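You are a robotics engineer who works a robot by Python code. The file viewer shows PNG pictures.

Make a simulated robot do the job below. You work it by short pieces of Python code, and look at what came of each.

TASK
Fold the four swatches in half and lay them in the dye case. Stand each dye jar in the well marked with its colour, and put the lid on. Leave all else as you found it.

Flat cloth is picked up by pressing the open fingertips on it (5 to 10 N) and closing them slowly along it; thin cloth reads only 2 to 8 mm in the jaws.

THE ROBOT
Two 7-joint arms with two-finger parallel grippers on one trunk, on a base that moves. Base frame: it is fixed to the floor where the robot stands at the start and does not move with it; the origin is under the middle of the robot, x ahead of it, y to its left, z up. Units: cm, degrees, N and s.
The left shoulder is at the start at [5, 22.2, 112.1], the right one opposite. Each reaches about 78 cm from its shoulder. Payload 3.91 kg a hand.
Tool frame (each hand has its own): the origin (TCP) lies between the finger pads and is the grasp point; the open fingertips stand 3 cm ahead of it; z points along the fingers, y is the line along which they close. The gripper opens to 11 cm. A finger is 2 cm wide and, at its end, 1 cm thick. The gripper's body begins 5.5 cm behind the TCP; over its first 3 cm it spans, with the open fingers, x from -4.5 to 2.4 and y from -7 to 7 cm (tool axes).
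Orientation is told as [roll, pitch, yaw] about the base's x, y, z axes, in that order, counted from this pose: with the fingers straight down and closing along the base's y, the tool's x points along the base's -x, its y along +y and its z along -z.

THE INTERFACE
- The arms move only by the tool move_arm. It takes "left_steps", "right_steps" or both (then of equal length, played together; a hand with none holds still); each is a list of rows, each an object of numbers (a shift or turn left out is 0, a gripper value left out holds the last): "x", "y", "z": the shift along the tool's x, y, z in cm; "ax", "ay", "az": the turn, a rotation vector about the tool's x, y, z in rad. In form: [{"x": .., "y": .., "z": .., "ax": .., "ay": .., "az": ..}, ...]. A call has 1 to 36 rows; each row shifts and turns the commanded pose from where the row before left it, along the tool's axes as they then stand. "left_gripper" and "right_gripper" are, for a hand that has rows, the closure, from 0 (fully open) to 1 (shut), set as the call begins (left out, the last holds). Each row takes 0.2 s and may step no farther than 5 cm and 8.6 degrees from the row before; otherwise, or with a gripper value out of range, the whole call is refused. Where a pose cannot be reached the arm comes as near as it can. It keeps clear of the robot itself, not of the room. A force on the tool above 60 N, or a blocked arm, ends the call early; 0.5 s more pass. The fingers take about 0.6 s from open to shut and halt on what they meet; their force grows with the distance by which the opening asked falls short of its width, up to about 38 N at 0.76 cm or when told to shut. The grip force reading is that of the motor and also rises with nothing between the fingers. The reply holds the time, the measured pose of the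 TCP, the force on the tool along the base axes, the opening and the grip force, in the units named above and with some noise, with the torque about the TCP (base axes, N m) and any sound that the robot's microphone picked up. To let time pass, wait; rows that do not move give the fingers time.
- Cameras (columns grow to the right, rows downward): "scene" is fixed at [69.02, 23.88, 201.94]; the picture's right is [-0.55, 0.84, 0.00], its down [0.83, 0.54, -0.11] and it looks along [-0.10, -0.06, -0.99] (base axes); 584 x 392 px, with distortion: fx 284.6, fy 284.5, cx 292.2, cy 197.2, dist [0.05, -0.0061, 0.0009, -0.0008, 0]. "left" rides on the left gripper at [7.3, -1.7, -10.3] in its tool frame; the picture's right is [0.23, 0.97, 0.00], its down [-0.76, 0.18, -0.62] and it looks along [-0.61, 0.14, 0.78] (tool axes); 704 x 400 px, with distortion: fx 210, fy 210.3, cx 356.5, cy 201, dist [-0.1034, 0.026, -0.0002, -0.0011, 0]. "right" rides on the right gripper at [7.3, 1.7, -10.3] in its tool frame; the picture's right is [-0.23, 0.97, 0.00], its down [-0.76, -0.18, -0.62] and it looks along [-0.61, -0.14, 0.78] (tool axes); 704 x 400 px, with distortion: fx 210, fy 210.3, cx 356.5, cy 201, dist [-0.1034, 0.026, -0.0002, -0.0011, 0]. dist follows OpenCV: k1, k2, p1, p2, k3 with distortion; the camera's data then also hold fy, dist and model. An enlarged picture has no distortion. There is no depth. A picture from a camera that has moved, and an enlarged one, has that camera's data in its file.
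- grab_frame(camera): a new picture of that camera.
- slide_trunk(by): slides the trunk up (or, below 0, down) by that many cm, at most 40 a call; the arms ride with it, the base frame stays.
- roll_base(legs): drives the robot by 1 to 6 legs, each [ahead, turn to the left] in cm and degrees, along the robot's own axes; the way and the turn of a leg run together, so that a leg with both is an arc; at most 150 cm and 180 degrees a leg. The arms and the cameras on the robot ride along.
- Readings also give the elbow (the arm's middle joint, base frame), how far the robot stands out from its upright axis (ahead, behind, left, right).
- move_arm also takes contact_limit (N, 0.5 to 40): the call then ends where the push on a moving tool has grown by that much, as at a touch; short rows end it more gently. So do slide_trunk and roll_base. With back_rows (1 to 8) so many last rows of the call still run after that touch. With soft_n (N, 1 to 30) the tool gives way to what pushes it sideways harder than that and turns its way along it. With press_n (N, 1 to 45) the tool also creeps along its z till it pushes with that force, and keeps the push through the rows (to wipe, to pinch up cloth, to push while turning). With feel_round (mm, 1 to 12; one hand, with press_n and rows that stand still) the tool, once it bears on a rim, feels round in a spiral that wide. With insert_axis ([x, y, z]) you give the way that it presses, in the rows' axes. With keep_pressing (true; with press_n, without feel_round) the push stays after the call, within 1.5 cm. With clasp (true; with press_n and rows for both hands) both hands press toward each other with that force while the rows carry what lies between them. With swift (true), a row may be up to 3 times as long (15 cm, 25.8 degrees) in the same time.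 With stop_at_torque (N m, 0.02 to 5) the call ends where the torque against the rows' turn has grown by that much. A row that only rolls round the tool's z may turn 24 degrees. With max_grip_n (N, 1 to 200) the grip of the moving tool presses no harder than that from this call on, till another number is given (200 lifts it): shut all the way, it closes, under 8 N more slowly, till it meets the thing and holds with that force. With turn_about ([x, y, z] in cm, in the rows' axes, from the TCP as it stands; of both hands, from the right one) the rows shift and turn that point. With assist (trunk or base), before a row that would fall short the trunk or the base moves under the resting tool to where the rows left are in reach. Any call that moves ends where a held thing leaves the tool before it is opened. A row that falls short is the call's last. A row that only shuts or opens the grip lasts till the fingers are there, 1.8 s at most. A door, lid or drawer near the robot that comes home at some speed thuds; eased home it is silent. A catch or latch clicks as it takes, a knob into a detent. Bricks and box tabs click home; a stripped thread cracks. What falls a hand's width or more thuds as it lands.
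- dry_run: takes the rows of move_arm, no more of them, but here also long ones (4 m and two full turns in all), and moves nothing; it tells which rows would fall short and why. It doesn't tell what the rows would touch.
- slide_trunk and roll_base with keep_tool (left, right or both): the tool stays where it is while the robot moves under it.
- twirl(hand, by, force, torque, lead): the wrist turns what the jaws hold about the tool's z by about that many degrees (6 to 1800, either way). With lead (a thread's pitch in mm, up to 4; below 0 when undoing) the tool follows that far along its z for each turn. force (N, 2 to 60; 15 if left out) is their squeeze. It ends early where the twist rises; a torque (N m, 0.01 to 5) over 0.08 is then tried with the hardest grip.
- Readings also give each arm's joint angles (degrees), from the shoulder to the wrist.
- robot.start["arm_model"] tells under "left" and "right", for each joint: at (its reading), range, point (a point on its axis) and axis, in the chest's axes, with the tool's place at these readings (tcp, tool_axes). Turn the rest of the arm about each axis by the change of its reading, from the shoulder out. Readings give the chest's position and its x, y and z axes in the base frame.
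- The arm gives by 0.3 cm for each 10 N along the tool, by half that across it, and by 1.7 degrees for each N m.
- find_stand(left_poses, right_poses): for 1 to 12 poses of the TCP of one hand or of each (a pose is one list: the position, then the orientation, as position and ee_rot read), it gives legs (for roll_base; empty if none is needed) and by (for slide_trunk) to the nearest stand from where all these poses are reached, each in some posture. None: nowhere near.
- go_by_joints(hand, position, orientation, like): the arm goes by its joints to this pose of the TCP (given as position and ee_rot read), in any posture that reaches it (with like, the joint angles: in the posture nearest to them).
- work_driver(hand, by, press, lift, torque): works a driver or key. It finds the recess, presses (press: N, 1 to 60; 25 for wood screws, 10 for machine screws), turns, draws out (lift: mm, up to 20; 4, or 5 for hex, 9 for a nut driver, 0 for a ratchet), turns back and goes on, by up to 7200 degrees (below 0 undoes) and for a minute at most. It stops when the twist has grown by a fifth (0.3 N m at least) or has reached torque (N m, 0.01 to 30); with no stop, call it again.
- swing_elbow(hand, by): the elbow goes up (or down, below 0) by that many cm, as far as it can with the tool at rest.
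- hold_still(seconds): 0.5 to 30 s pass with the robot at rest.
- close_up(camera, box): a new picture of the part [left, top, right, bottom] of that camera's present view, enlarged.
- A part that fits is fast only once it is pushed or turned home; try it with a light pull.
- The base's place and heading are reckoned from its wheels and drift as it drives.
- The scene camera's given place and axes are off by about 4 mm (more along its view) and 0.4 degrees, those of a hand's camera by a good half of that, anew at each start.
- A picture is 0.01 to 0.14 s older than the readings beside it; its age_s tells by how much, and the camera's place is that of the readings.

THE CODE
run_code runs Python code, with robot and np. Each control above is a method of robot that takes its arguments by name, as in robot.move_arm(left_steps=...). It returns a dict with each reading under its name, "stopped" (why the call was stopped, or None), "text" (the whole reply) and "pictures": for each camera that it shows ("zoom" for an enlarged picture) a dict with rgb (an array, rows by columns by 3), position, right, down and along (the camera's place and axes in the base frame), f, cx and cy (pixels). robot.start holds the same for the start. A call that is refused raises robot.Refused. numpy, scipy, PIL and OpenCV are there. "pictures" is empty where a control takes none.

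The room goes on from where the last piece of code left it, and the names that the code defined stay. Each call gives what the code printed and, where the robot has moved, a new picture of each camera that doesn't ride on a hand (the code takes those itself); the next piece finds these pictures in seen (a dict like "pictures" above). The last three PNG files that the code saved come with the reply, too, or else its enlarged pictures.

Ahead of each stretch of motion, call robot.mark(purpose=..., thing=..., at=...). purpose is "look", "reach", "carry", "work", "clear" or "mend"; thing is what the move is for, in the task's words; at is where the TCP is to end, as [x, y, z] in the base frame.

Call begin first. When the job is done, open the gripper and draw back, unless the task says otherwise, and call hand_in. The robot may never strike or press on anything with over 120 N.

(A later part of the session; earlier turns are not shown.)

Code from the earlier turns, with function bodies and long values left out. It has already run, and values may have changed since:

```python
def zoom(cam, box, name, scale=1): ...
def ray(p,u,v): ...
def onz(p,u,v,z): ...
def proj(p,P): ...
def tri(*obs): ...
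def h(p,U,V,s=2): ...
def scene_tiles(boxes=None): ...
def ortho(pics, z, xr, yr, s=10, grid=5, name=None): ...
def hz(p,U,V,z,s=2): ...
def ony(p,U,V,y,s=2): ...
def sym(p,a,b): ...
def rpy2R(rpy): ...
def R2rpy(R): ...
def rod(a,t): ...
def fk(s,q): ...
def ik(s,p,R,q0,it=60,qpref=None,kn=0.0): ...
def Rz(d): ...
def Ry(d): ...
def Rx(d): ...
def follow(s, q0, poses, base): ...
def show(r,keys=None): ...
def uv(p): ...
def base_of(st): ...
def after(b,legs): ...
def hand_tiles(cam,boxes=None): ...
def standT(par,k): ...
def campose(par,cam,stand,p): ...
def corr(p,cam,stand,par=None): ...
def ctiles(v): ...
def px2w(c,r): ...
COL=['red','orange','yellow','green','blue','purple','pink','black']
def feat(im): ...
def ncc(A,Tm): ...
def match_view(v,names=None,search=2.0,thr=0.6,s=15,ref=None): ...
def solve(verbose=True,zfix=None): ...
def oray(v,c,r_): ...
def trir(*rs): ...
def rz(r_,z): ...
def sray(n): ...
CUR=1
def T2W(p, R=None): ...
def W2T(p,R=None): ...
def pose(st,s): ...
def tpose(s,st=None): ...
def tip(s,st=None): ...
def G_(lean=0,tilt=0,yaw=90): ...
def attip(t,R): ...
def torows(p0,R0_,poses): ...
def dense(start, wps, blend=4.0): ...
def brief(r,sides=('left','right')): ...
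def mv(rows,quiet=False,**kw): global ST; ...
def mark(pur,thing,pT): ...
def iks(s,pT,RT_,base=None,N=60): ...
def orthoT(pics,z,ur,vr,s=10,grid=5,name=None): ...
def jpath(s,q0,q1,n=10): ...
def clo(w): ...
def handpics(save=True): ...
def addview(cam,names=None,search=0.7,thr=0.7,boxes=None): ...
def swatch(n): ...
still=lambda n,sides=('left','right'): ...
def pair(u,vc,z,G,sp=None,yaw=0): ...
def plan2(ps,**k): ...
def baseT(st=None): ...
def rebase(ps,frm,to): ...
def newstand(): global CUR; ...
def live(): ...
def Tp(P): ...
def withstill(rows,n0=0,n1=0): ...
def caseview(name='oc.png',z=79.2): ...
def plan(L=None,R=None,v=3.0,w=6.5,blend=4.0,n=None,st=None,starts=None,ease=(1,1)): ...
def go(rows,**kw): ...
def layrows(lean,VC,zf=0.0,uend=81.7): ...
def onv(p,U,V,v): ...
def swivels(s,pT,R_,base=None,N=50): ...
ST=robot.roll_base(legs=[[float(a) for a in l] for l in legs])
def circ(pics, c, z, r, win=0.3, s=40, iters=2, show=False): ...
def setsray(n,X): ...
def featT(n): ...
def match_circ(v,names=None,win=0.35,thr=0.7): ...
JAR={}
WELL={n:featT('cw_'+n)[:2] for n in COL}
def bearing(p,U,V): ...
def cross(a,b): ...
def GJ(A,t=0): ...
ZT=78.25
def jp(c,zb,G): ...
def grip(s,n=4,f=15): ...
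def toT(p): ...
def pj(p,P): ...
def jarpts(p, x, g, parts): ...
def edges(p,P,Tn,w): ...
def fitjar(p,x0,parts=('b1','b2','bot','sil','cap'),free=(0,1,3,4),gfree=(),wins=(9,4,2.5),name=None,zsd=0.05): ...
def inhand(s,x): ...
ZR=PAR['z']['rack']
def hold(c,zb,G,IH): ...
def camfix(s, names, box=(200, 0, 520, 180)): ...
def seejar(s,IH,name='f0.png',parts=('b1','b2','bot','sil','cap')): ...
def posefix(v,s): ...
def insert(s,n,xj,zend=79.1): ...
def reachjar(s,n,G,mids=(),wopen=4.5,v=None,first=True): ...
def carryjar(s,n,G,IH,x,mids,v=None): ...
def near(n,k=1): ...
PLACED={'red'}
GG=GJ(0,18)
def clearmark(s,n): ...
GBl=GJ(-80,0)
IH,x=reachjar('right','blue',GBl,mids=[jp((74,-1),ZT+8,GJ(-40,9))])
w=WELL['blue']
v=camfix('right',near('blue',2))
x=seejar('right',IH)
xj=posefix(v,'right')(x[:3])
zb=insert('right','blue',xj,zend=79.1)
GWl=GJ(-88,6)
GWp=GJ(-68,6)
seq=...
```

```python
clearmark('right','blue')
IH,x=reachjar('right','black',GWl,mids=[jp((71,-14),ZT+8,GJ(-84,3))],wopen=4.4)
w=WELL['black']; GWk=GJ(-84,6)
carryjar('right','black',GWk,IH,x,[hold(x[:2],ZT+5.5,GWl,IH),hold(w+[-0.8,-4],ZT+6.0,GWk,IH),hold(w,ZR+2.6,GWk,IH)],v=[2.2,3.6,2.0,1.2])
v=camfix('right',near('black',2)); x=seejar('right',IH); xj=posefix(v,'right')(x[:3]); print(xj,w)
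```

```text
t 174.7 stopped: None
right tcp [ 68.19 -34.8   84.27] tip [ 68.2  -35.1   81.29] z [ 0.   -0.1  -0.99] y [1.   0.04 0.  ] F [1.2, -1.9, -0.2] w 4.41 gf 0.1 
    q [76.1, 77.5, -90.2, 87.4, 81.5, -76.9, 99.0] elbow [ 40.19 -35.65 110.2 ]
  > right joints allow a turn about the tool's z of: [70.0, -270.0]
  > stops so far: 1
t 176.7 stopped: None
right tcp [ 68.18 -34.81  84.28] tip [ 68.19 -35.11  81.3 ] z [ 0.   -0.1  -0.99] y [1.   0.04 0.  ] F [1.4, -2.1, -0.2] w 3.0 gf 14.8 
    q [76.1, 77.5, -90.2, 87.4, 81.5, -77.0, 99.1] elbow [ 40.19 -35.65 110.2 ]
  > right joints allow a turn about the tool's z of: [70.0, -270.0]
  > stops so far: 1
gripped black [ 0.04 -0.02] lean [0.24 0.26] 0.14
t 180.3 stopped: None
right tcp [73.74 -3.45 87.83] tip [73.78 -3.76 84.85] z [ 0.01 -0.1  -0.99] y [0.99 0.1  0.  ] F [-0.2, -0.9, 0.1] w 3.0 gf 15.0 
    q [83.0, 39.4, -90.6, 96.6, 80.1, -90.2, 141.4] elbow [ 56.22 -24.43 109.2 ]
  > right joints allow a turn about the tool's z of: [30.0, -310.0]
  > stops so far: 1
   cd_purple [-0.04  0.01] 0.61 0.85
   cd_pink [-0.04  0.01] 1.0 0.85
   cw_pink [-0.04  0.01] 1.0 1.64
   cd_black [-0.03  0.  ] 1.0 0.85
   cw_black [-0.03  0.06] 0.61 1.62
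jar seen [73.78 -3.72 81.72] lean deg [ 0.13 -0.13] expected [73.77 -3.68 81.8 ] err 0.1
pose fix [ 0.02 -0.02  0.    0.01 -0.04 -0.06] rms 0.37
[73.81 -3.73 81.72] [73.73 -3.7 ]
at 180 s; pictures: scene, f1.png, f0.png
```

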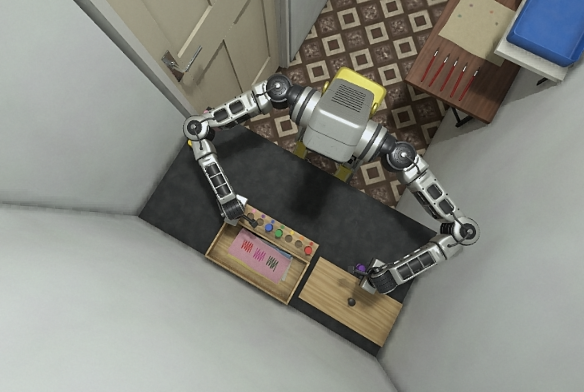

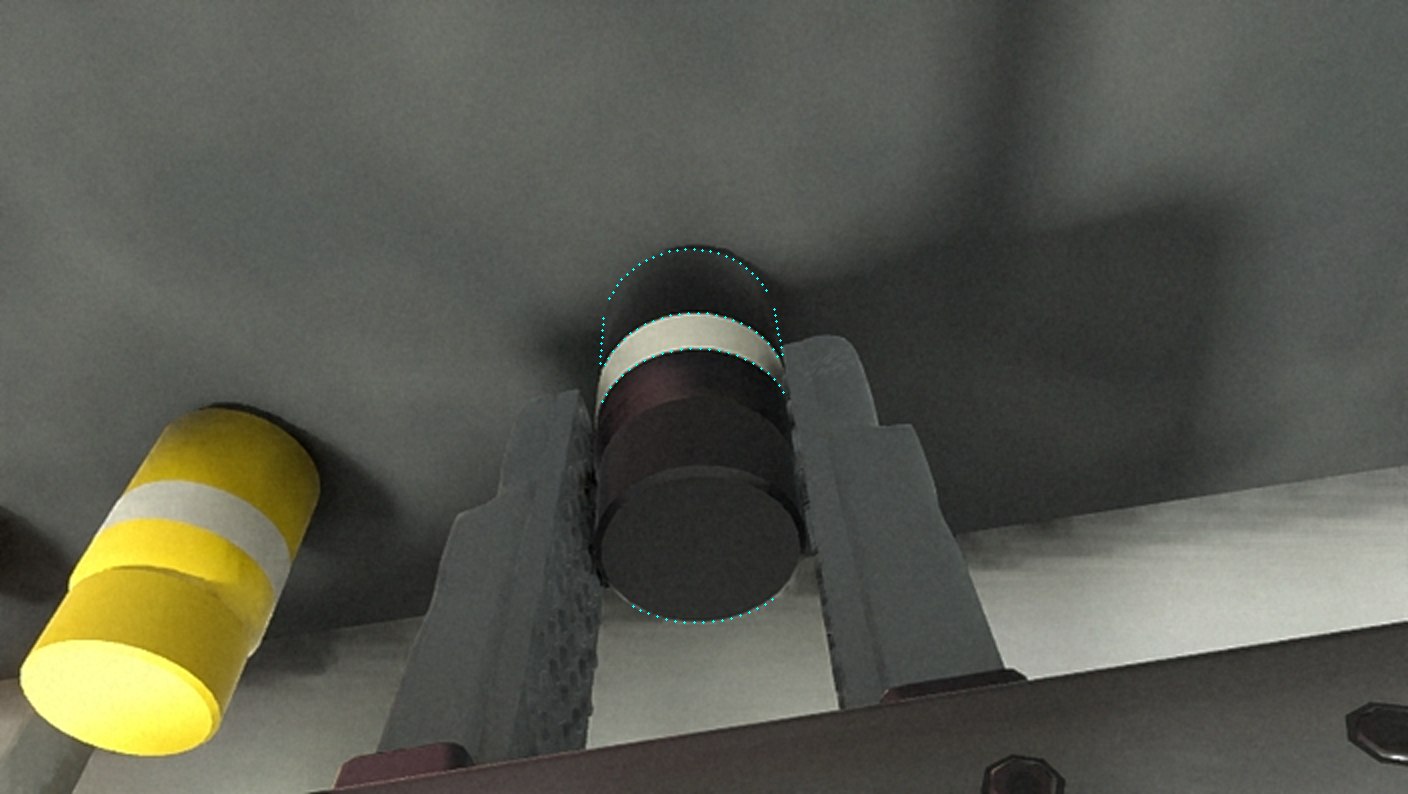

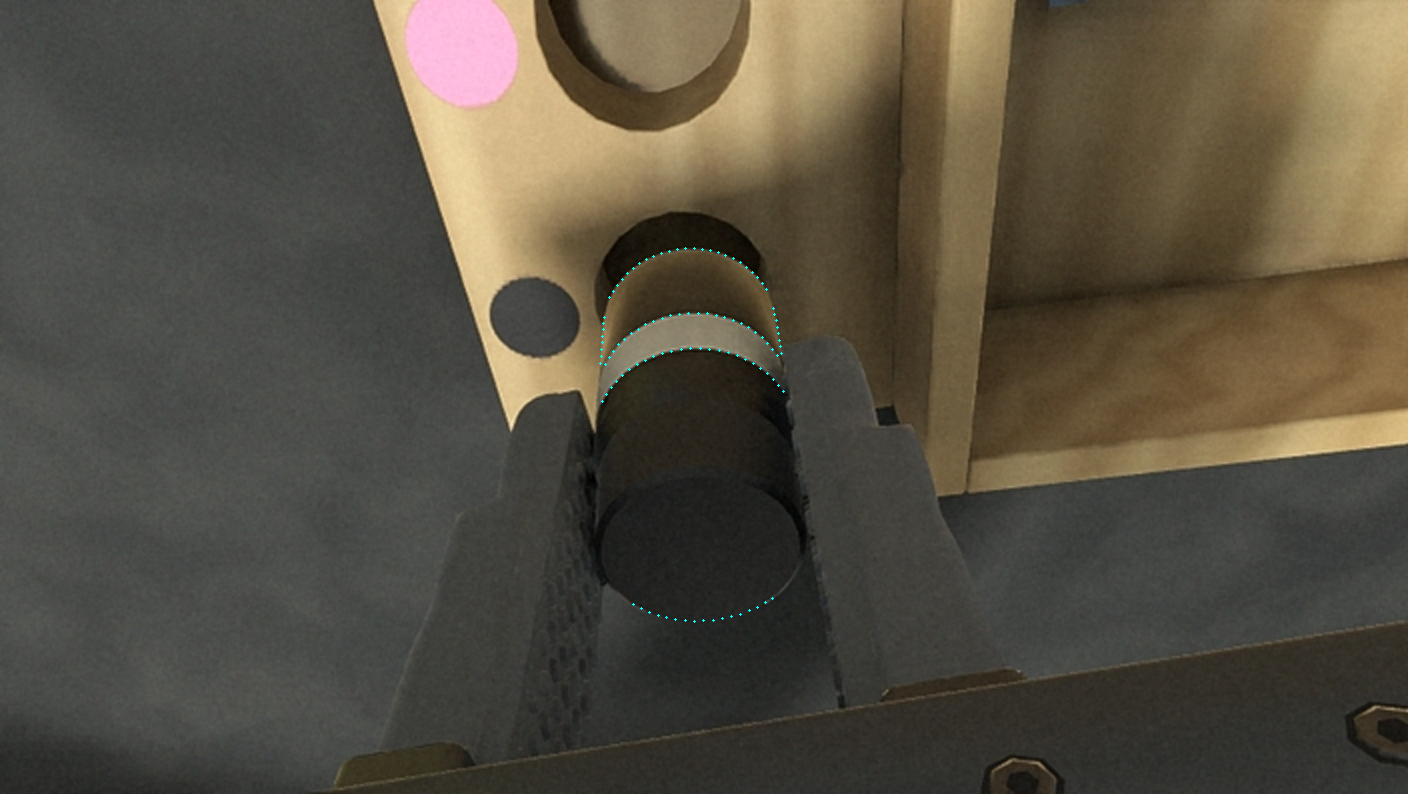

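```python
zb=insert('right','black',xj,zend=79.08); assert zb<79.3
PLACED.add('black')
clearmark('right','black')
IH,x=reachjar('right','yellow',GWl,mids=[jp((65,-22),ZT+8,GJ(-86,6))],wopen=4.4)
w=WELL['yellow']; GWp=GJ(-72,6)
carryjar('right','yellow',GWp,IH,x,[hold(x[:2]+[0,0.4],ZT+8.3,GWl,IH),hold(w+[-2.5,-5],ZT+9.0,GJ(-74,6),IH),hold(w,ZT+7.9,GWp,IH),hold(w,ZR+2.6,GWp,IH)],v=[2.2,4.0,2.4,1.8,1.2])
v=camfix('right',near('yellow',2)); x=seejar('right',IH); xj=posefix(v,'right')(x[:3]); print(xj,w)
```

```text
correct by [-0.08  0.03] bottom z 81.72
t 182.4 stopped: None
right tcp [73.66 -3.46 85.28] tip [73.7  -3.77 82.3 ] z [ 0.01 -0.1  -0.99] y [0.99 0.1  0.  ] F [-0.2, -1.0, -0.4] w 3.0 gf 15.0 
    q [80.2, 39.0, -91.6, 95.7, 77.7, -87.7, 141.4] elbow [ 56.13 -24.32 107.9 ]
  > right joints allow a turn about the tool's z of: [30.0, -310.0]
  > stops so far: 1
jar bottom now 79.17
t 187.0 stopped: None
right tcp [ 58.61 -36.14  84.32] tip [ 58.63 -36.45  81.34] z [ 0.01 -0.1  -0.99] y [1.   0.04 0.  ] F [1.4, -0.6, -0.4] w 4.38 gf 0.0 
    q [72.7, 95.4, -91.4, 104.9, 80.5, -72.3, 99.3] elbow [ 31.31 -36.8  112.4 ]
  > right joints allow a turn about the tool's z of: [70.0, -270.0]
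  > stops so far: 1
t 188.5 stopped: None
right tcp [ 58.61 -36.15  84.31] tip [ 58.63 -36.46  81.33] z [ 0.01 -0.1  -0.99] y [1.   0.04 0.  ] F [1.8, -0.2, -0.1] w 3.0 gf 14.4 
    q [72.7, 95.4, -91.4, 104.9, 80.5, -72.3, 99.3] elbow [ 31.31 -36.8  112.4 ]
  > right joints allow a turn about the tool's z of: [70.0, -270.0]
  > stops so far: 1
gripped yellow [ 0.02 -0.03] lean [0.16 0.25] 0.25
t 193.8 stopped: None
right tcp [73.91 19.97 87.73] tip [73.99 19.66 84.75] z [ 0.03 -0.1  -0.99] y [ 0.95  0.3  -0.01] F [0.7, -2.3, -0.6] w 3.0 gf 14.2 
    q [83.7, -1.5, -92.2, 68.7, 81.4, -91.0, 142.6] elbow [ 61.79  -4.34 108.9 ]
  > right joints allow a turn about the tool's z of: [30.0, -310.0]
  > stops so far: 1
   cd_orange [-0.02  0.05] 1.0 0.85
   cw_orange [-0.04  0.11] 0.99 1.64
   cd_yellow [-0.02  0.09] 1.0 0.84
   cw_yellow [-0.04  0.11] 0.64 1.64
jar seen [73.98 19.73 81.56] lean deg [0.42 0.15] expected [73.96 19.74 81.67] err 0.11
pose fix [ 0.02 -0.06  0.08  0.   -0.06 -0.09] rms 0.69
[74.01 19.67 81.64] [73.69 19.76]
at 194 s; pictures: scene, f1.png, f0.png
```

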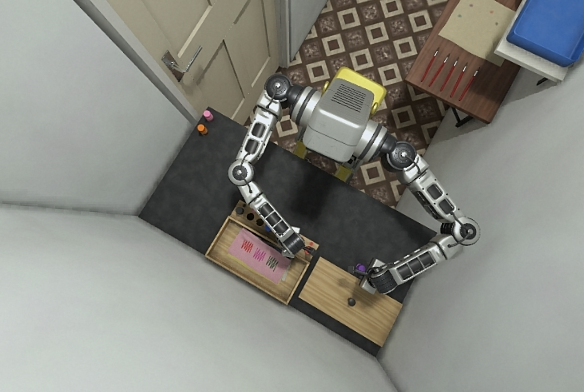

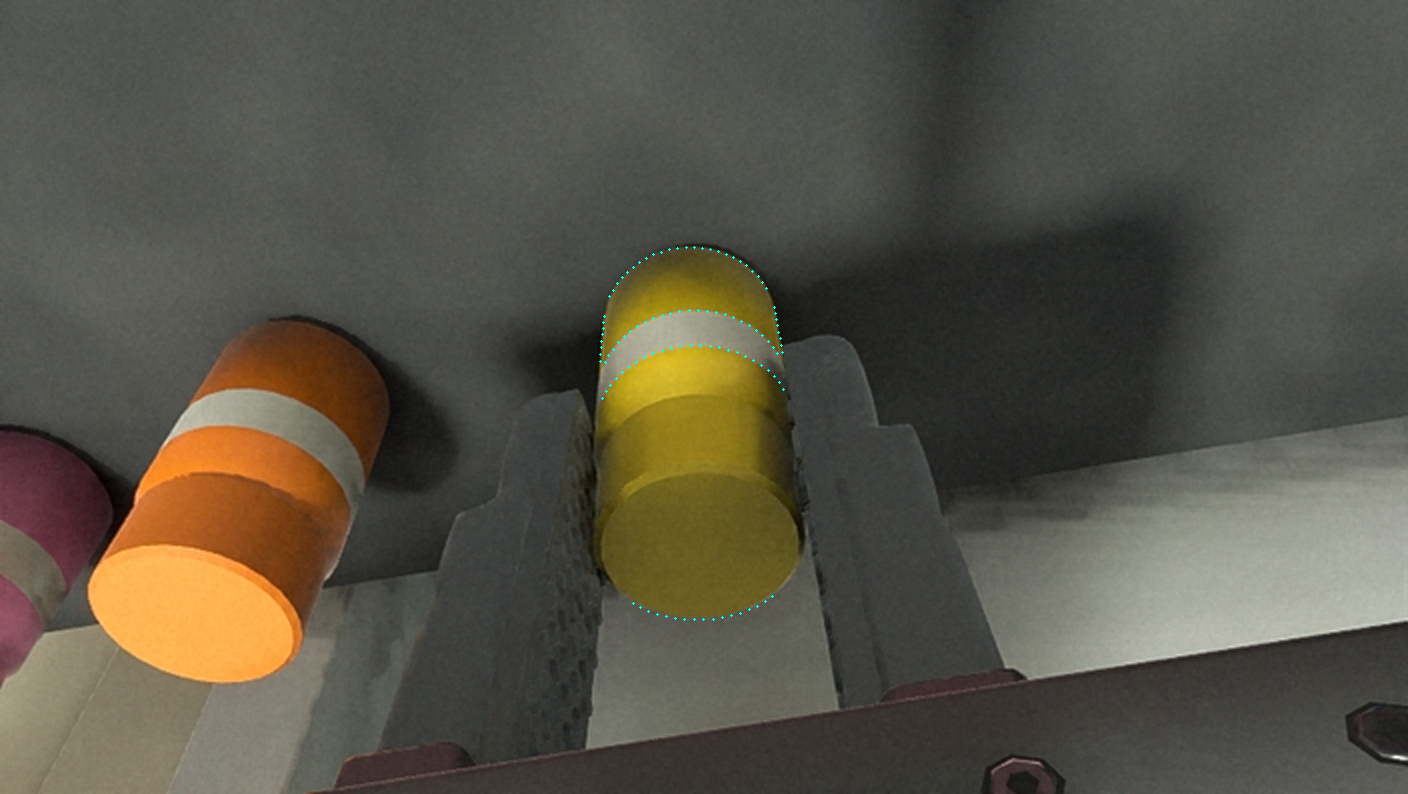

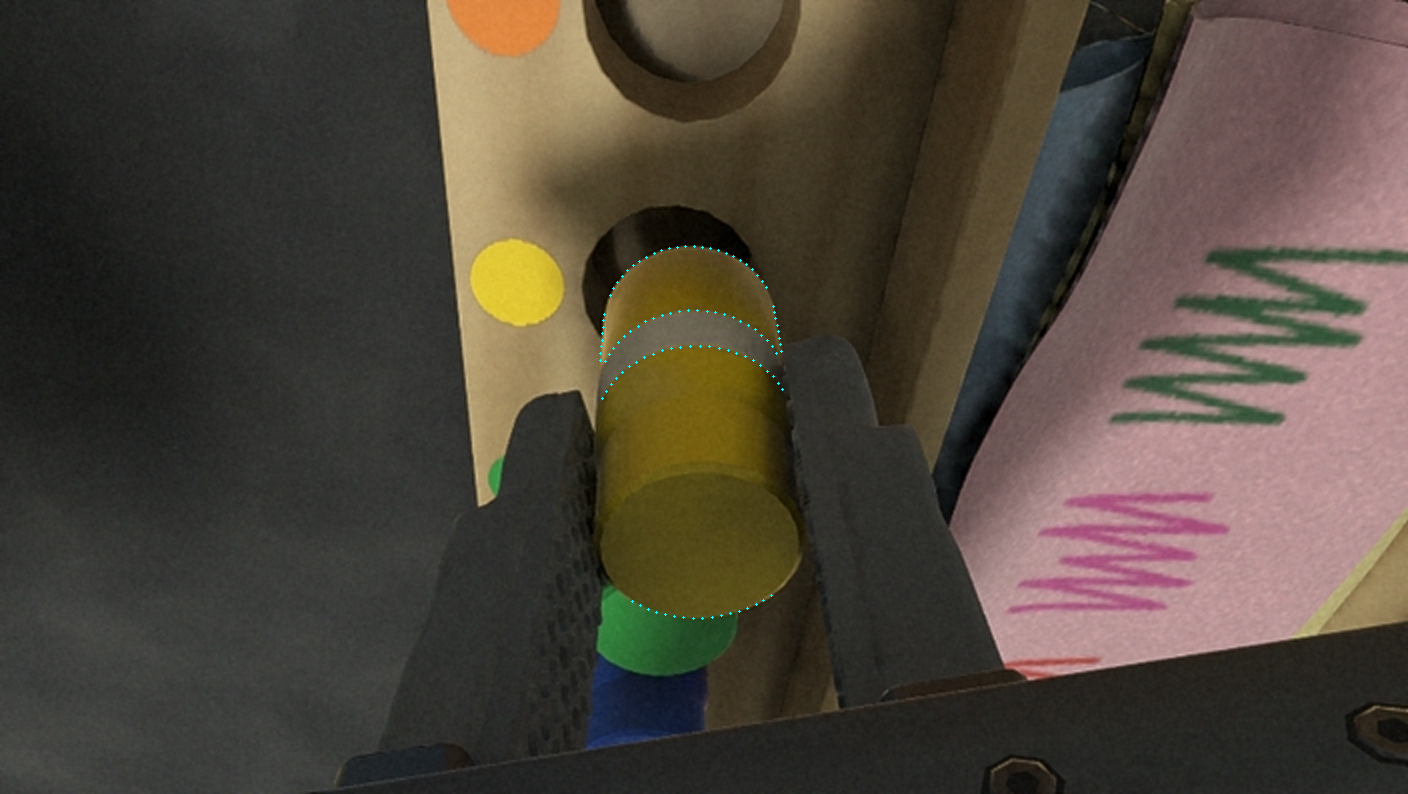

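```python
zb=insert('right','yellow',xj,zend=79.05); assert zb<79.3
PLACED.add('yellow')
clearmark('right','yellow')
IH,x=reachjar('right','orange',GWl,mids=[jp((62,-14),ZT+8.3,GJ(-82,6))],wopen=4.3)
w=WELL['orange']; GWp=GJ(-72,6)
carryjar('right','orange',GWp,IH,x,[hold(x[:2]+[0,0.4],ZT+8.3,GWl,IH),hold(w+[-2.7,-5],ZT+9.0,GJ(-74,6),IH),hold(w-[0.15,0],ZT+7.9,GWp,IH),hold(w-[0.1,0],ZR+2.6,GWp,IH)],v=[2.2,4.0,2.4,1.8,1.2])
v=camfix('right',near('orange',2)); x=seejar('right',IH); xj=posefix(v,'right')(x[:3]); print(xj,w)
```

```text
correct by [-0.31  0.09] bottom z 81.64
t 195.9 stopped: None
right tcp [73.59 20.03 85.22] tip [73.67 19.72 82.24] z [ 0.03 -0.1  -0.99] y [ 0.95  0.3  -0.01] F [1.2, -1.0, -0.6] w 3.0 gf 13.7 
    q [81.1, -1.8, -93.5, 68.3, 79.4, -88.9, 142.9] elbow [ 61.59  -4.23 107.5 ]
  > right joints allow a turn about the tool's z of: [30.0, -310.0]
  > stops so far: 1
jar bottom now 79.13
t 201.9 stopped: None
right tcp [ 51.26 -36.04  84.16] tip [ 51.28 -36.35  81.18] z [ 0.01 -0.1  -0.99] y [1.   0.04 0.  ] F [0.7, -0.9, -0.2] w 4.29 gf 0.1 
    q [78.2, 109.1, -100.1, 116.3, 77.6, -69.9, 97.5] elbow [ 24.26 -35.66 113.5 ]
  > right joints allow a turn about the tool's z of: [70.0, -270.0]
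  > stops so far: 1
t 203.5 stopped: None
right tcp [ 51.23 -36.04  84.15] tip [ 51.24 -36.35  81.17] z [ 0.   -0.1  -0.99] y [1.   0.04 0.  ] F [0.8, -0.9, -0.3] w 3.0 gf 14.8 
    q [78.1, 109.2, -100.1, 116.4, 77.6, -69.9, 97.5] elbow [ 24.26 -35.66 113.5 ]
  > right joints allow a turn about the tool's z of: [70.0, -270.0]
  > stops so far: 1
gripped orange [ 0.01 -0.06] lean [0.58 0.39] 0.14
t 209.3 stopped: None
right tcp [73.95 24.6  87.79] tip [74.04 24.31 84.81] z [ 0.03 -0.1  -0.99] y [ 0.95  0.31 -0.  ] F [0.8, -1.3, -0.6] w 3.0 gf 15.0 
    q [83.0, -11.0, -91.3, 57.4, 80.6, -91.0, 140.6] elbow [ 60.89   0.53 108.7 ]
  > right joints allow a turn about the tool's z of: [30.0, -310.0]
  > stops so far: 1
   cd_red [-0.08  0.04] 1.0 0.86
   cd_orange [-0.09  0.03] 1.0 0.85
jar seen [74.   24.34 81.78] lean deg [ 0.61 -0.03] expected [74.   24.37 81.89] err 0.11
pose fix [ 0.07 -0.05 -0.04  0.   -0.03  0.05] rms 0.11
[74.08 24.3  81.74] [73.68 24.45]
at 209 s; pictures: scene, f1.png, f0.png
```

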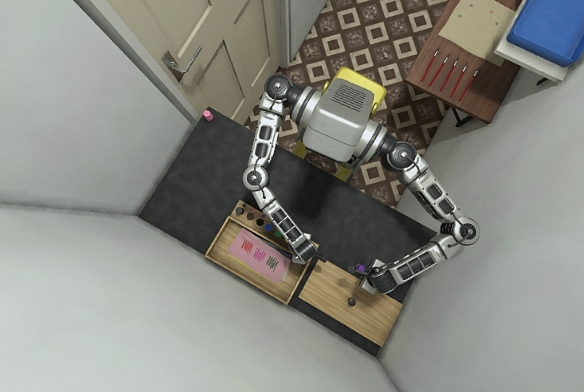

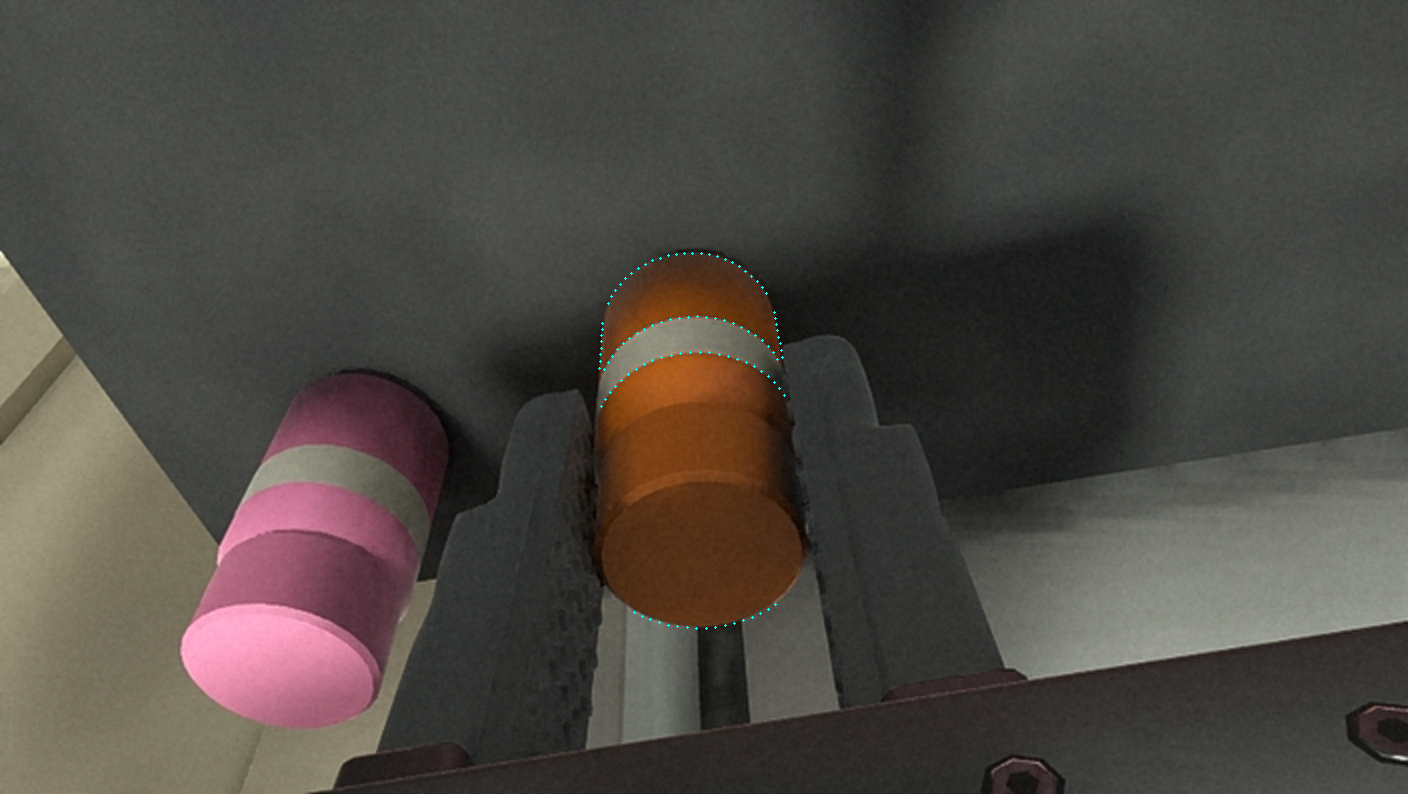

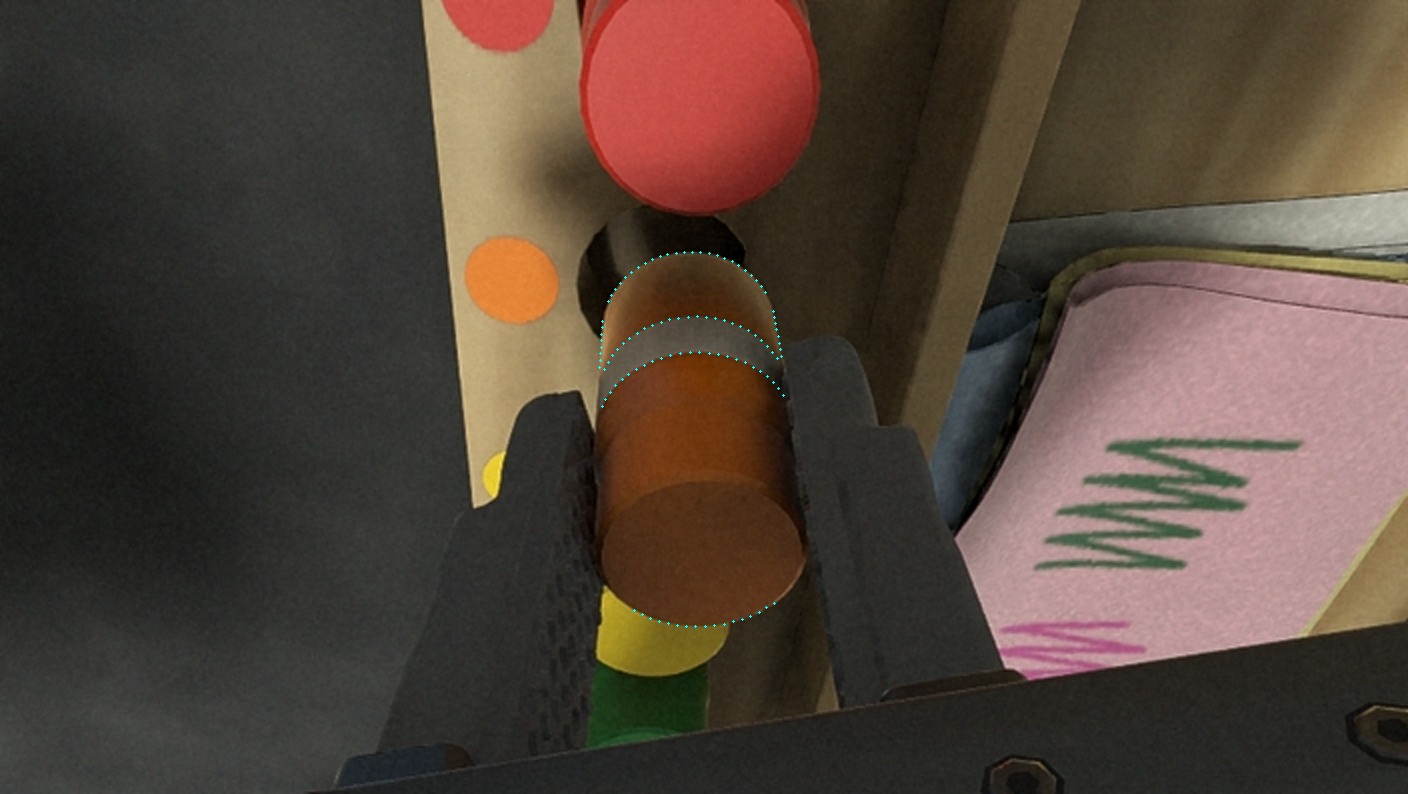

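```python
zb=insert('right','orange',xj,zend=79.05); assert zb<79.3
PLACED.add('orange')
clearmark('right','orange')
IH,x=reachjar('right','pink',GWl,mids=[jp((58,-14),ZT+8.3,GJ(-82,6))],wopen=4.4)
w=WELL['pink']; GWp=GJ(-80,6)
carryjar('right','pink',GWp,IH,x,[hold(x[:2]+[0.2,0.6],ZT+7,GWl,IH),hold(w+[-4,-3.5],ZT+9.0,GJ(-81,6),IH),hold(w-[0.15,0],ZT+7.9,GWp,IH),hold(w-[0.1,0],ZR+2.6,GWp,IH)],v=[2.2,4.0,2.4,1.8,1.2])
v=camfix('right',near('pink',2)); x=seejar('right',IH); xj=posefix(v,'right')(x[:3]); print(xj,w)
```

```text
correct by [-0.39  0.16] bottom z 81.74
t 211.2 stopped: None
right tcp [73.53 24.78 85.1 ] tip [73.62 24.48 82.12] z [ 0.03 -0.1  -0.99] y [ 0.95  0.31 -0.  ] F [0.9, -1.2, -1.3] w 3.0 gf 14.6 
    q [80.1, -11.6, -92.7, 56.7, 78.6, -88.8, 140.9] elbow [ 60.6    0.75 107.2 ]
  > right joints allow a turn about the tool's z of: [30.0, -310.0]
  > stops so far: 1
jar bottom now 79.05
t 217.6 stopped: None
right tcp [ 44.47 -37.05  84.33] tip [ 44.49 -37.37  81.35] z [ 0.01 -0.11 -0.99] y [1.   0.03 0.  ] F [1.6, -0.8, -0.5] w 4.38 gf 0.0 
    q [82.0, 123.0, -105.4, 122.0, 75.1, -68.7, 90.2] elbow [ 17.63 -32.84 113.8 ]
  > right joints allow a turn about the tool's z of: [80.0, -260.0]
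  > stops so far: 1
t 219.3 stopped: None
right tcp [ 44.55 -37.03  84.33] tip [ 44.57 -37.35  81.35] z [ 0.01 -0.11 -0.99] y [1.   0.03 0.01] F [1.1, -0.9, -0.8] w 3.0 gf 14.0 
    q [83.1, 123.1, -105.7, 122.1, 75.0, -69.5, 90.1] elbow [ 17.53 -32.84 113.4 ]
  > right joints allow a turn about the tool's z of: [80.0, -260.0]
  > stops so far: 1
gripped pink [-0.04 -0.09] lean [-0.1   0.53] 0.12
t 224.0 stopped: None
right tcp [73.58  1.38 87.84] tip [73.63  1.07 84.86] z [ 0.01 -0.1  -0.99] y [ 0.99  0.17 -0.  ] F [0.9, -0.7, -0.2] w 3.0 gf 14.2 
    q [82.2, 32.0, -89.9, 94.5, 79.7, -91.3, 142.6] elbow [ 58.23 -21.25 108.7 ]
  > right joints allow a turn about the tool's z of: [30.0, -310.0]
  > stops so far: 1
   cd_purple [-0.03  0.06] 1.0 0.85
   cw_purple [-0.04  0.06] 1.0 1.64
   cd_pink [-0.03  0.08] 1.0 0.84
   cw_pink [-0.03  0.1 ] 0.62 1.62
jar seen [73.62  1.07 81.65] lean deg [ 0.31 -0.3 ] expected [73.63  1.08 81.76] err 0.12
pose fix [ 0.04 -0.04  0.07 -0.02 -0.02 -0.04] rms 0.18
[73.66  1.03 81.71] [73.72  1.  ]
at 224 s; pictures: scene, f1.png, f0.png
```

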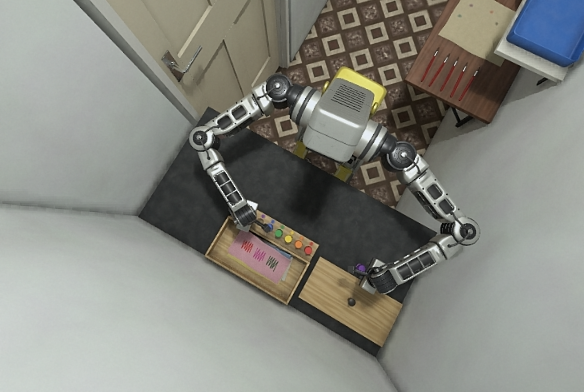

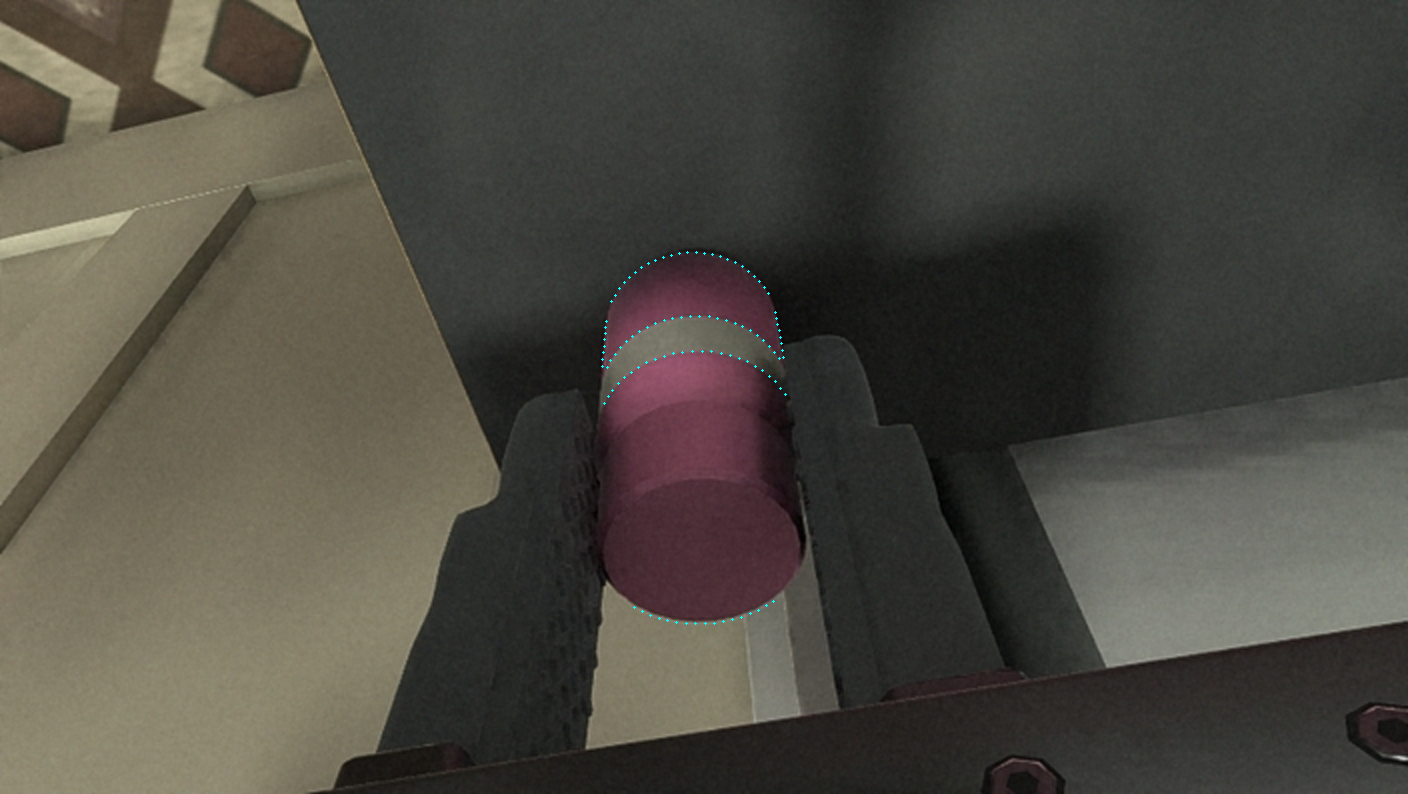

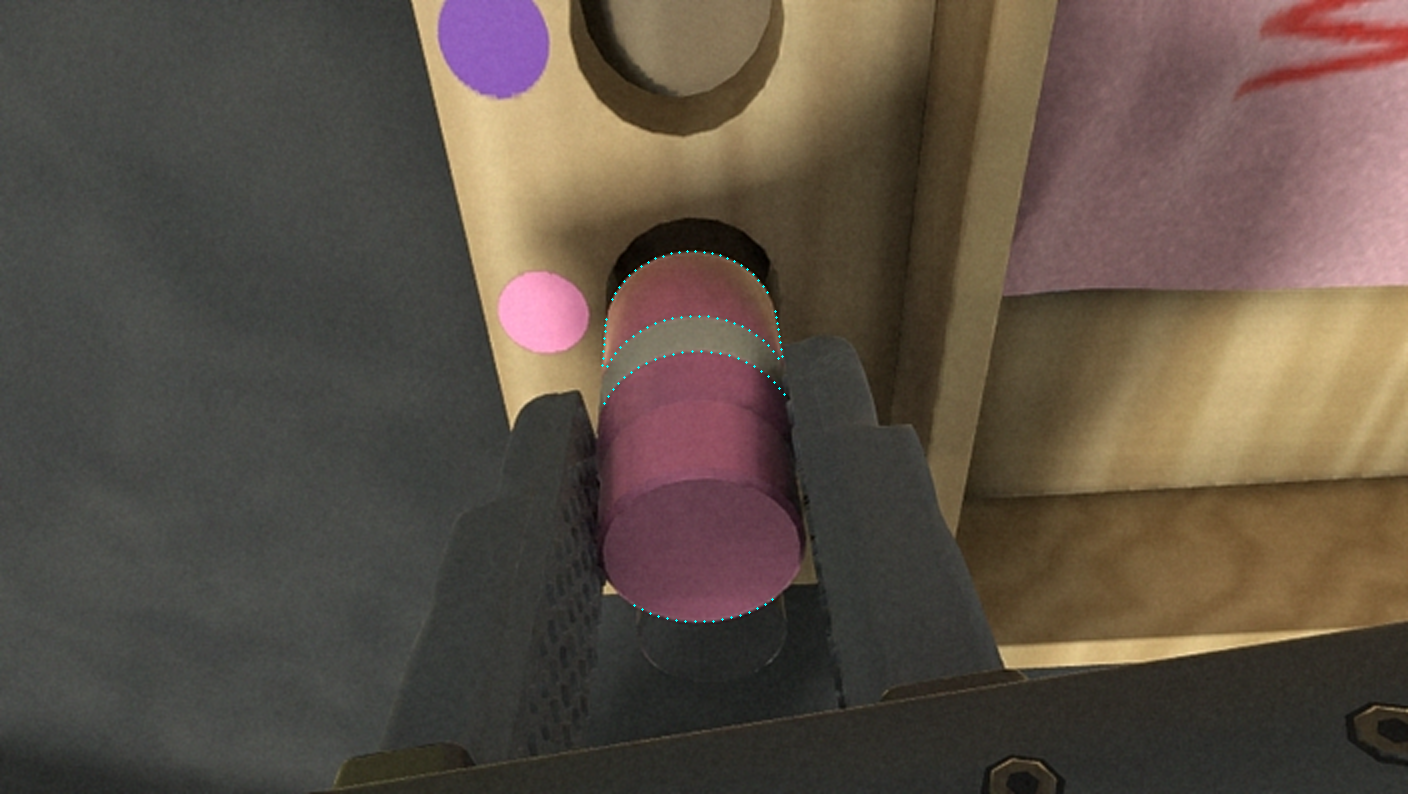

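```python
zb=insert('right','pink',xj,zend=79.05); assert zb<79.3
PLACED.add('pink')
GP=G_(); p,R=tpose('right'); pl,Rl=tpose('left')
mark('reach','purple dye jar',jp(JAR['purple'],ZT,GP)[0])
gl=jp(JAR['purple'],ZT,GP)
rows=plan(R=[(p+[0,0,6.5],R),attip((73,-9,91),GJ(-20,16)),attip((73,-17,90),GJ(42,30))],L=[jp(JAR['purple'],ZT+6.5,GP),jp(JAR['purple'],ZT+3,GP),gl],v=[2.0,3,3],w=8,blend=[1.8,3])
go(withstill(rows,2),right_gripper=clo(4.4))
grip('left'); assert 2.85<ST['left_grip_width']<3.15
z=robot.close_up(camera='left',box=[270,80,450,250])['pictures']['zoom']; pT=toT(corr(z,'left',CUR))
x,g,e=fitjar(pT,np.r_[JAR['purple'],ZT,0,0],free=(0,1,3,4),name='f1.png'); print(x[:2]-JAR['purple'],np.degrees(x[3:]),e)
IH=inhand('left',x)
LIDV=dict(cam='left',stand=CUR,tiles=hand_tiles('left'))
HP=handpics()
```

```text
correct by [ 0.06 -0.03] bottom z 81.71
t 226.1 stopped: None
right tcp [73.64  1.34 85.24] tip [73.68  1.03 82.26] z [ 0.01 -0.1  -0.99] y [ 0.99  0.17 -0.  ] F [1.4, -1.5, -1.0] w 3.0 gf 14.2 
    q [79.5, 31.5, -91.0, 93.2, 77.2, -88.8, 142.2] elbow [ 58.14 -21.04 107.5 ]
  > right joints allow a turn about the tool's z of: [30.0, -310.0]
  > stops so far: 1
jar bottom now 79.11
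t 231.4 stopped: None
left tcp [69.39 51.43 84.33] tip [69.39 51.43 81.33] z [ 0.  0. -1.] y [-1.  0.  0.] F [-2.6, 0.5, -0.3] w 4.59 gf 0.1 
    q [73.3, 69.9, -86.3, 100.9, -98.0, 79.4, -58.2] elbow [ 44.35  64.68 108.9 ]
right tcp [ 71.97 -18.01  92.52] tip [ 73.09 -16.99  89.93] z [ 0.37  0.34 -0.86] y [-0.68  0.74  0.  ] F [1.8, -1.4, 0.8] w 4.38 gf 0.0 
    q [82.2, 81.1, -87.8, 109.2, 95.8, -56.2, -17.6] elbow [ 38.67 -36.06 111.4 ]
  > left joints allow a turn about the tool's z of: [110.0, -230.0]
  > right joints allow a turn about the tool's z of: [190.0, -150.0]
  > stops so far: 1
t 233.2 stopped: None
left tcp [69.39 51.42 84.34] tip [69.39 51.42 81.34] z [ 0.  0. -1.] y [-1.  0.  0.] F [-2.7, 0.6, -0.6] w 3.0 gf 13.3 
    q [73.4, 70.0, -86.3, 101.0, -98.0, 79.4, -58.2] elbow [ 44.35  64.68 108.9 ]
  > left joints allow a turn about the tool's z of: [110.0, -230.0]
  > stops so far: 1
[0.18 0.03] [ 0.43 -0.33] 0.1568140915041023
at 233 s; pictures: scene, f1.png, l.png, r.png
```

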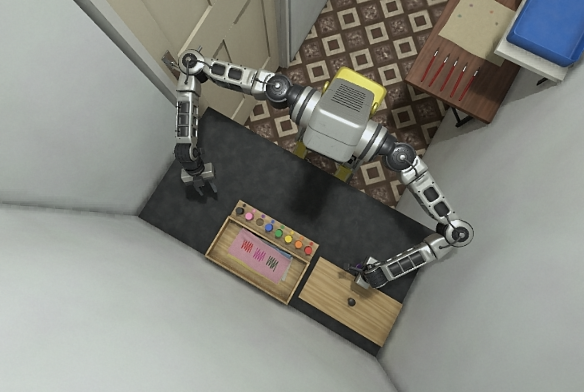

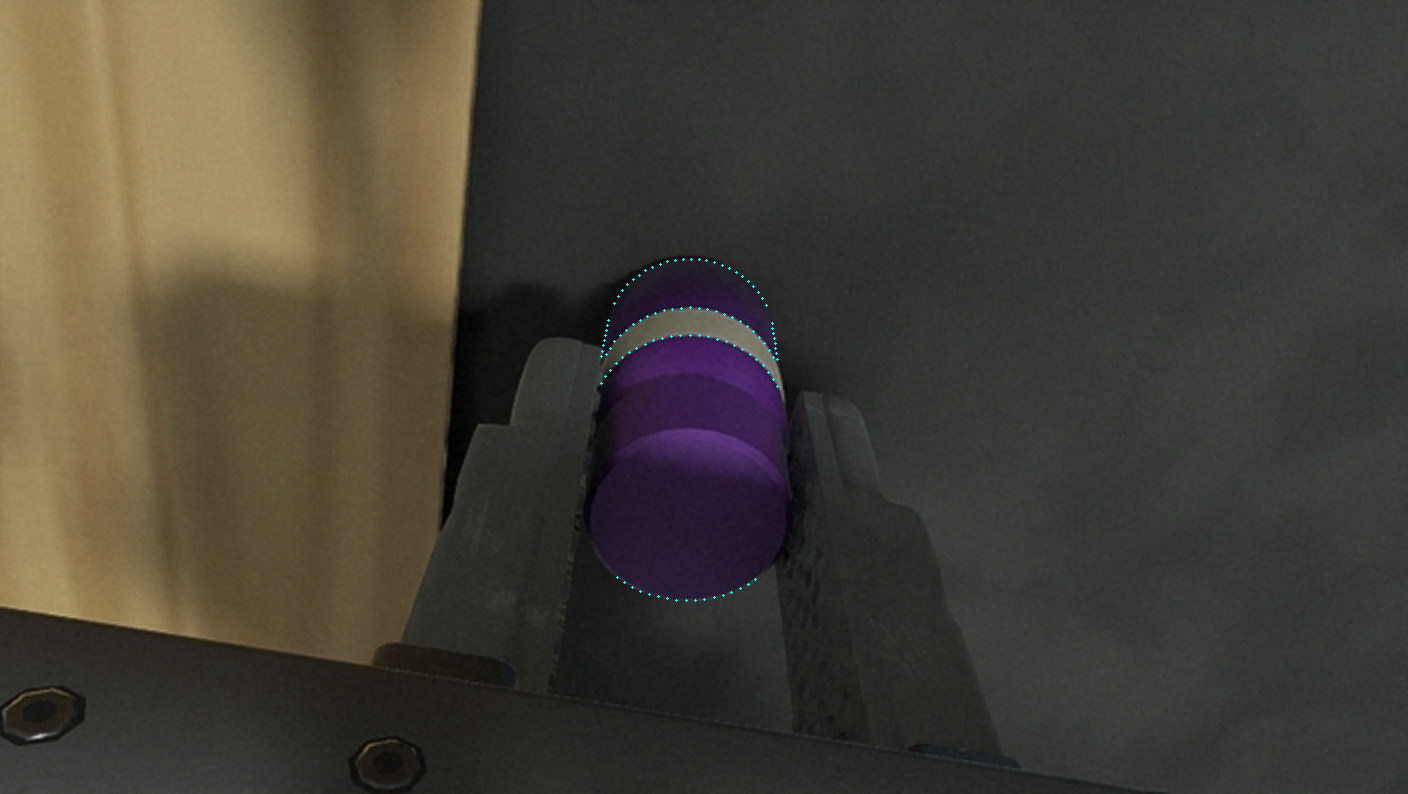

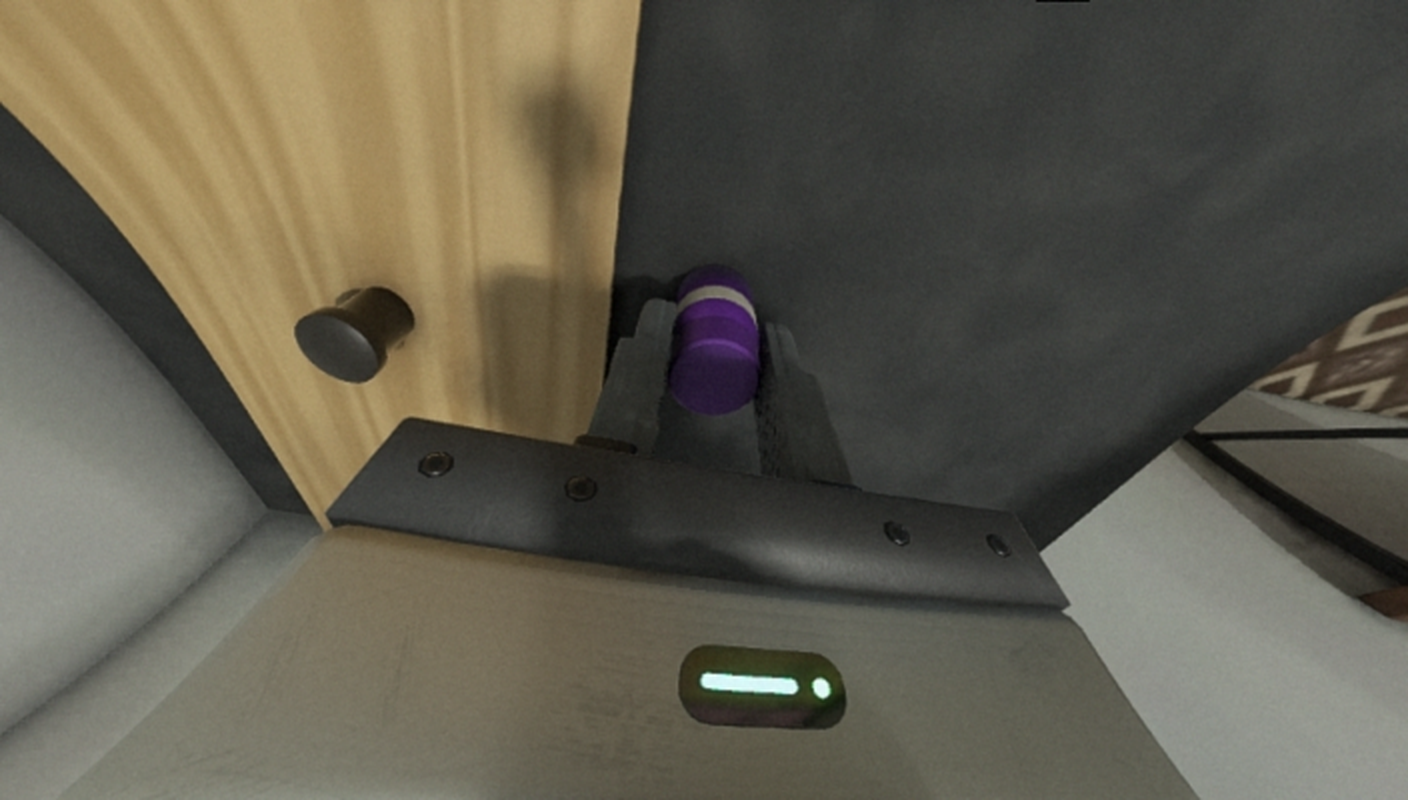

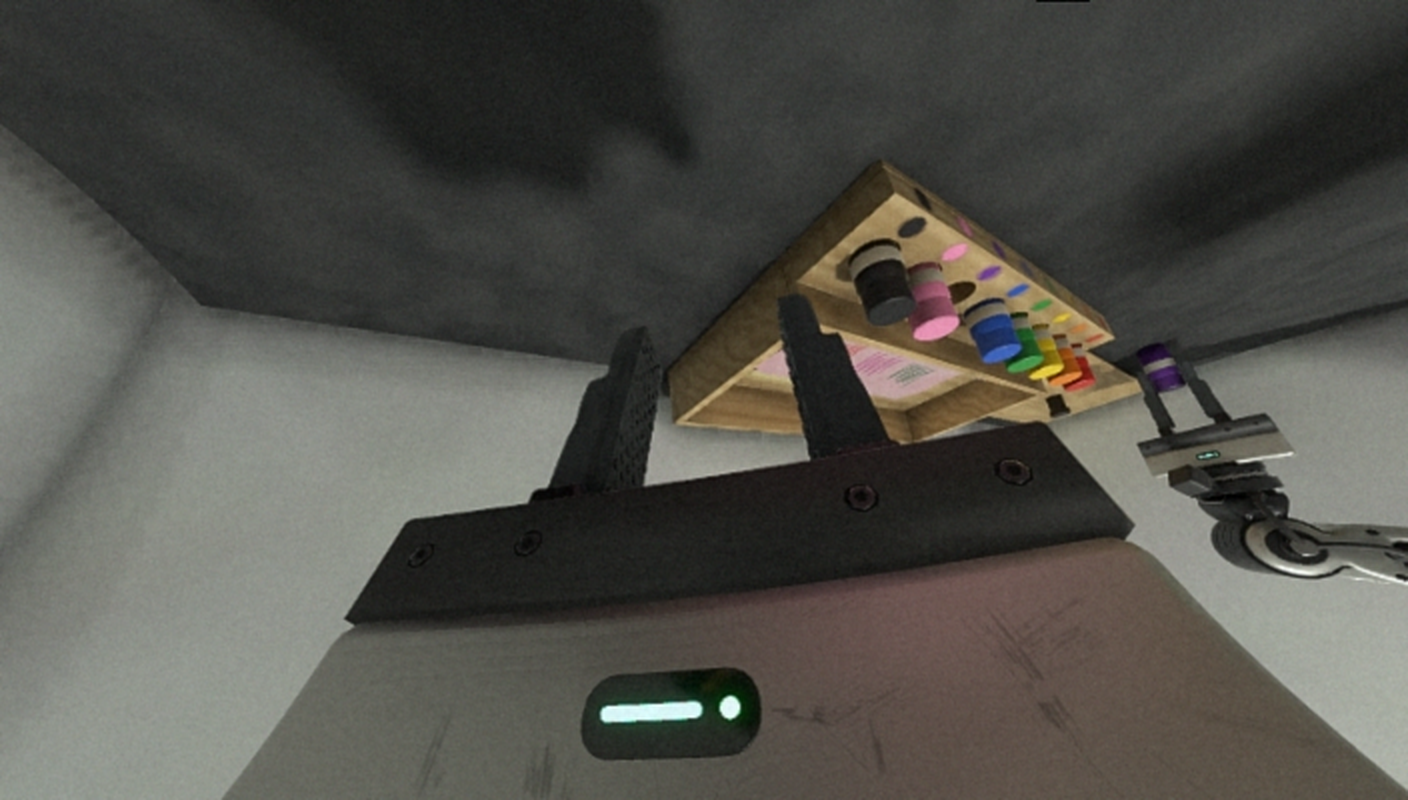

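```python
w=WELL['purple']
carryjar('left','purple',GP,IH,x,[hold(x[:2],ZT+8.3,GP,IH),hold(w+[-1.5,5],ZT+9.0,GP,IH),hold(w,ZT+7.9,GP,IH),hold(w,ZR+2.6,GP,IH)],v=[2.2,4.0,2.4,1.8,1.2])
v=camfix('left',near('purple',2)); x=seejar('left',IH); xj=posefix(v,'left')(x[:3]); print(xj,w)
```

```text
t 237.9 stopped: None
left tcp [73.71  5.65 88.09] tip [73.72  5.65 85.09] z [ 0.  0. -1.] y [-1.   -0.01 -0.  ] F [-2.0, 0.3, -0.7] w 3.0 gf 12.8 
    q [81.7, -6.7, -88.1, 62.1, -98.7, 88.7, -20.5] elbow [ 61.54  31.85 108.1 ]
  > left joints allow a turn about the tool's z of: [150.0, -190.0]
  > stops so far: 1
   cd_purple [ 0.07 -0.02] 1.0 0.84
   cd_pink [0.06 0.  ] 0.81 0.84
   cd_black [0.07 0.  ] 0.79 0.84
jar seen [73.87  5.71 81.9 ] lean deg [-0.06  0.11] expected [73.86  5.7  82.  ] err 0.1
pose fix [-0.05  0.    0.03  0.01  0.02 -0.01] rms 0.11
[73.82  5.71 81.94] [73.72  5.7 ]
at 238 s; pictures: scene, f0.png
```

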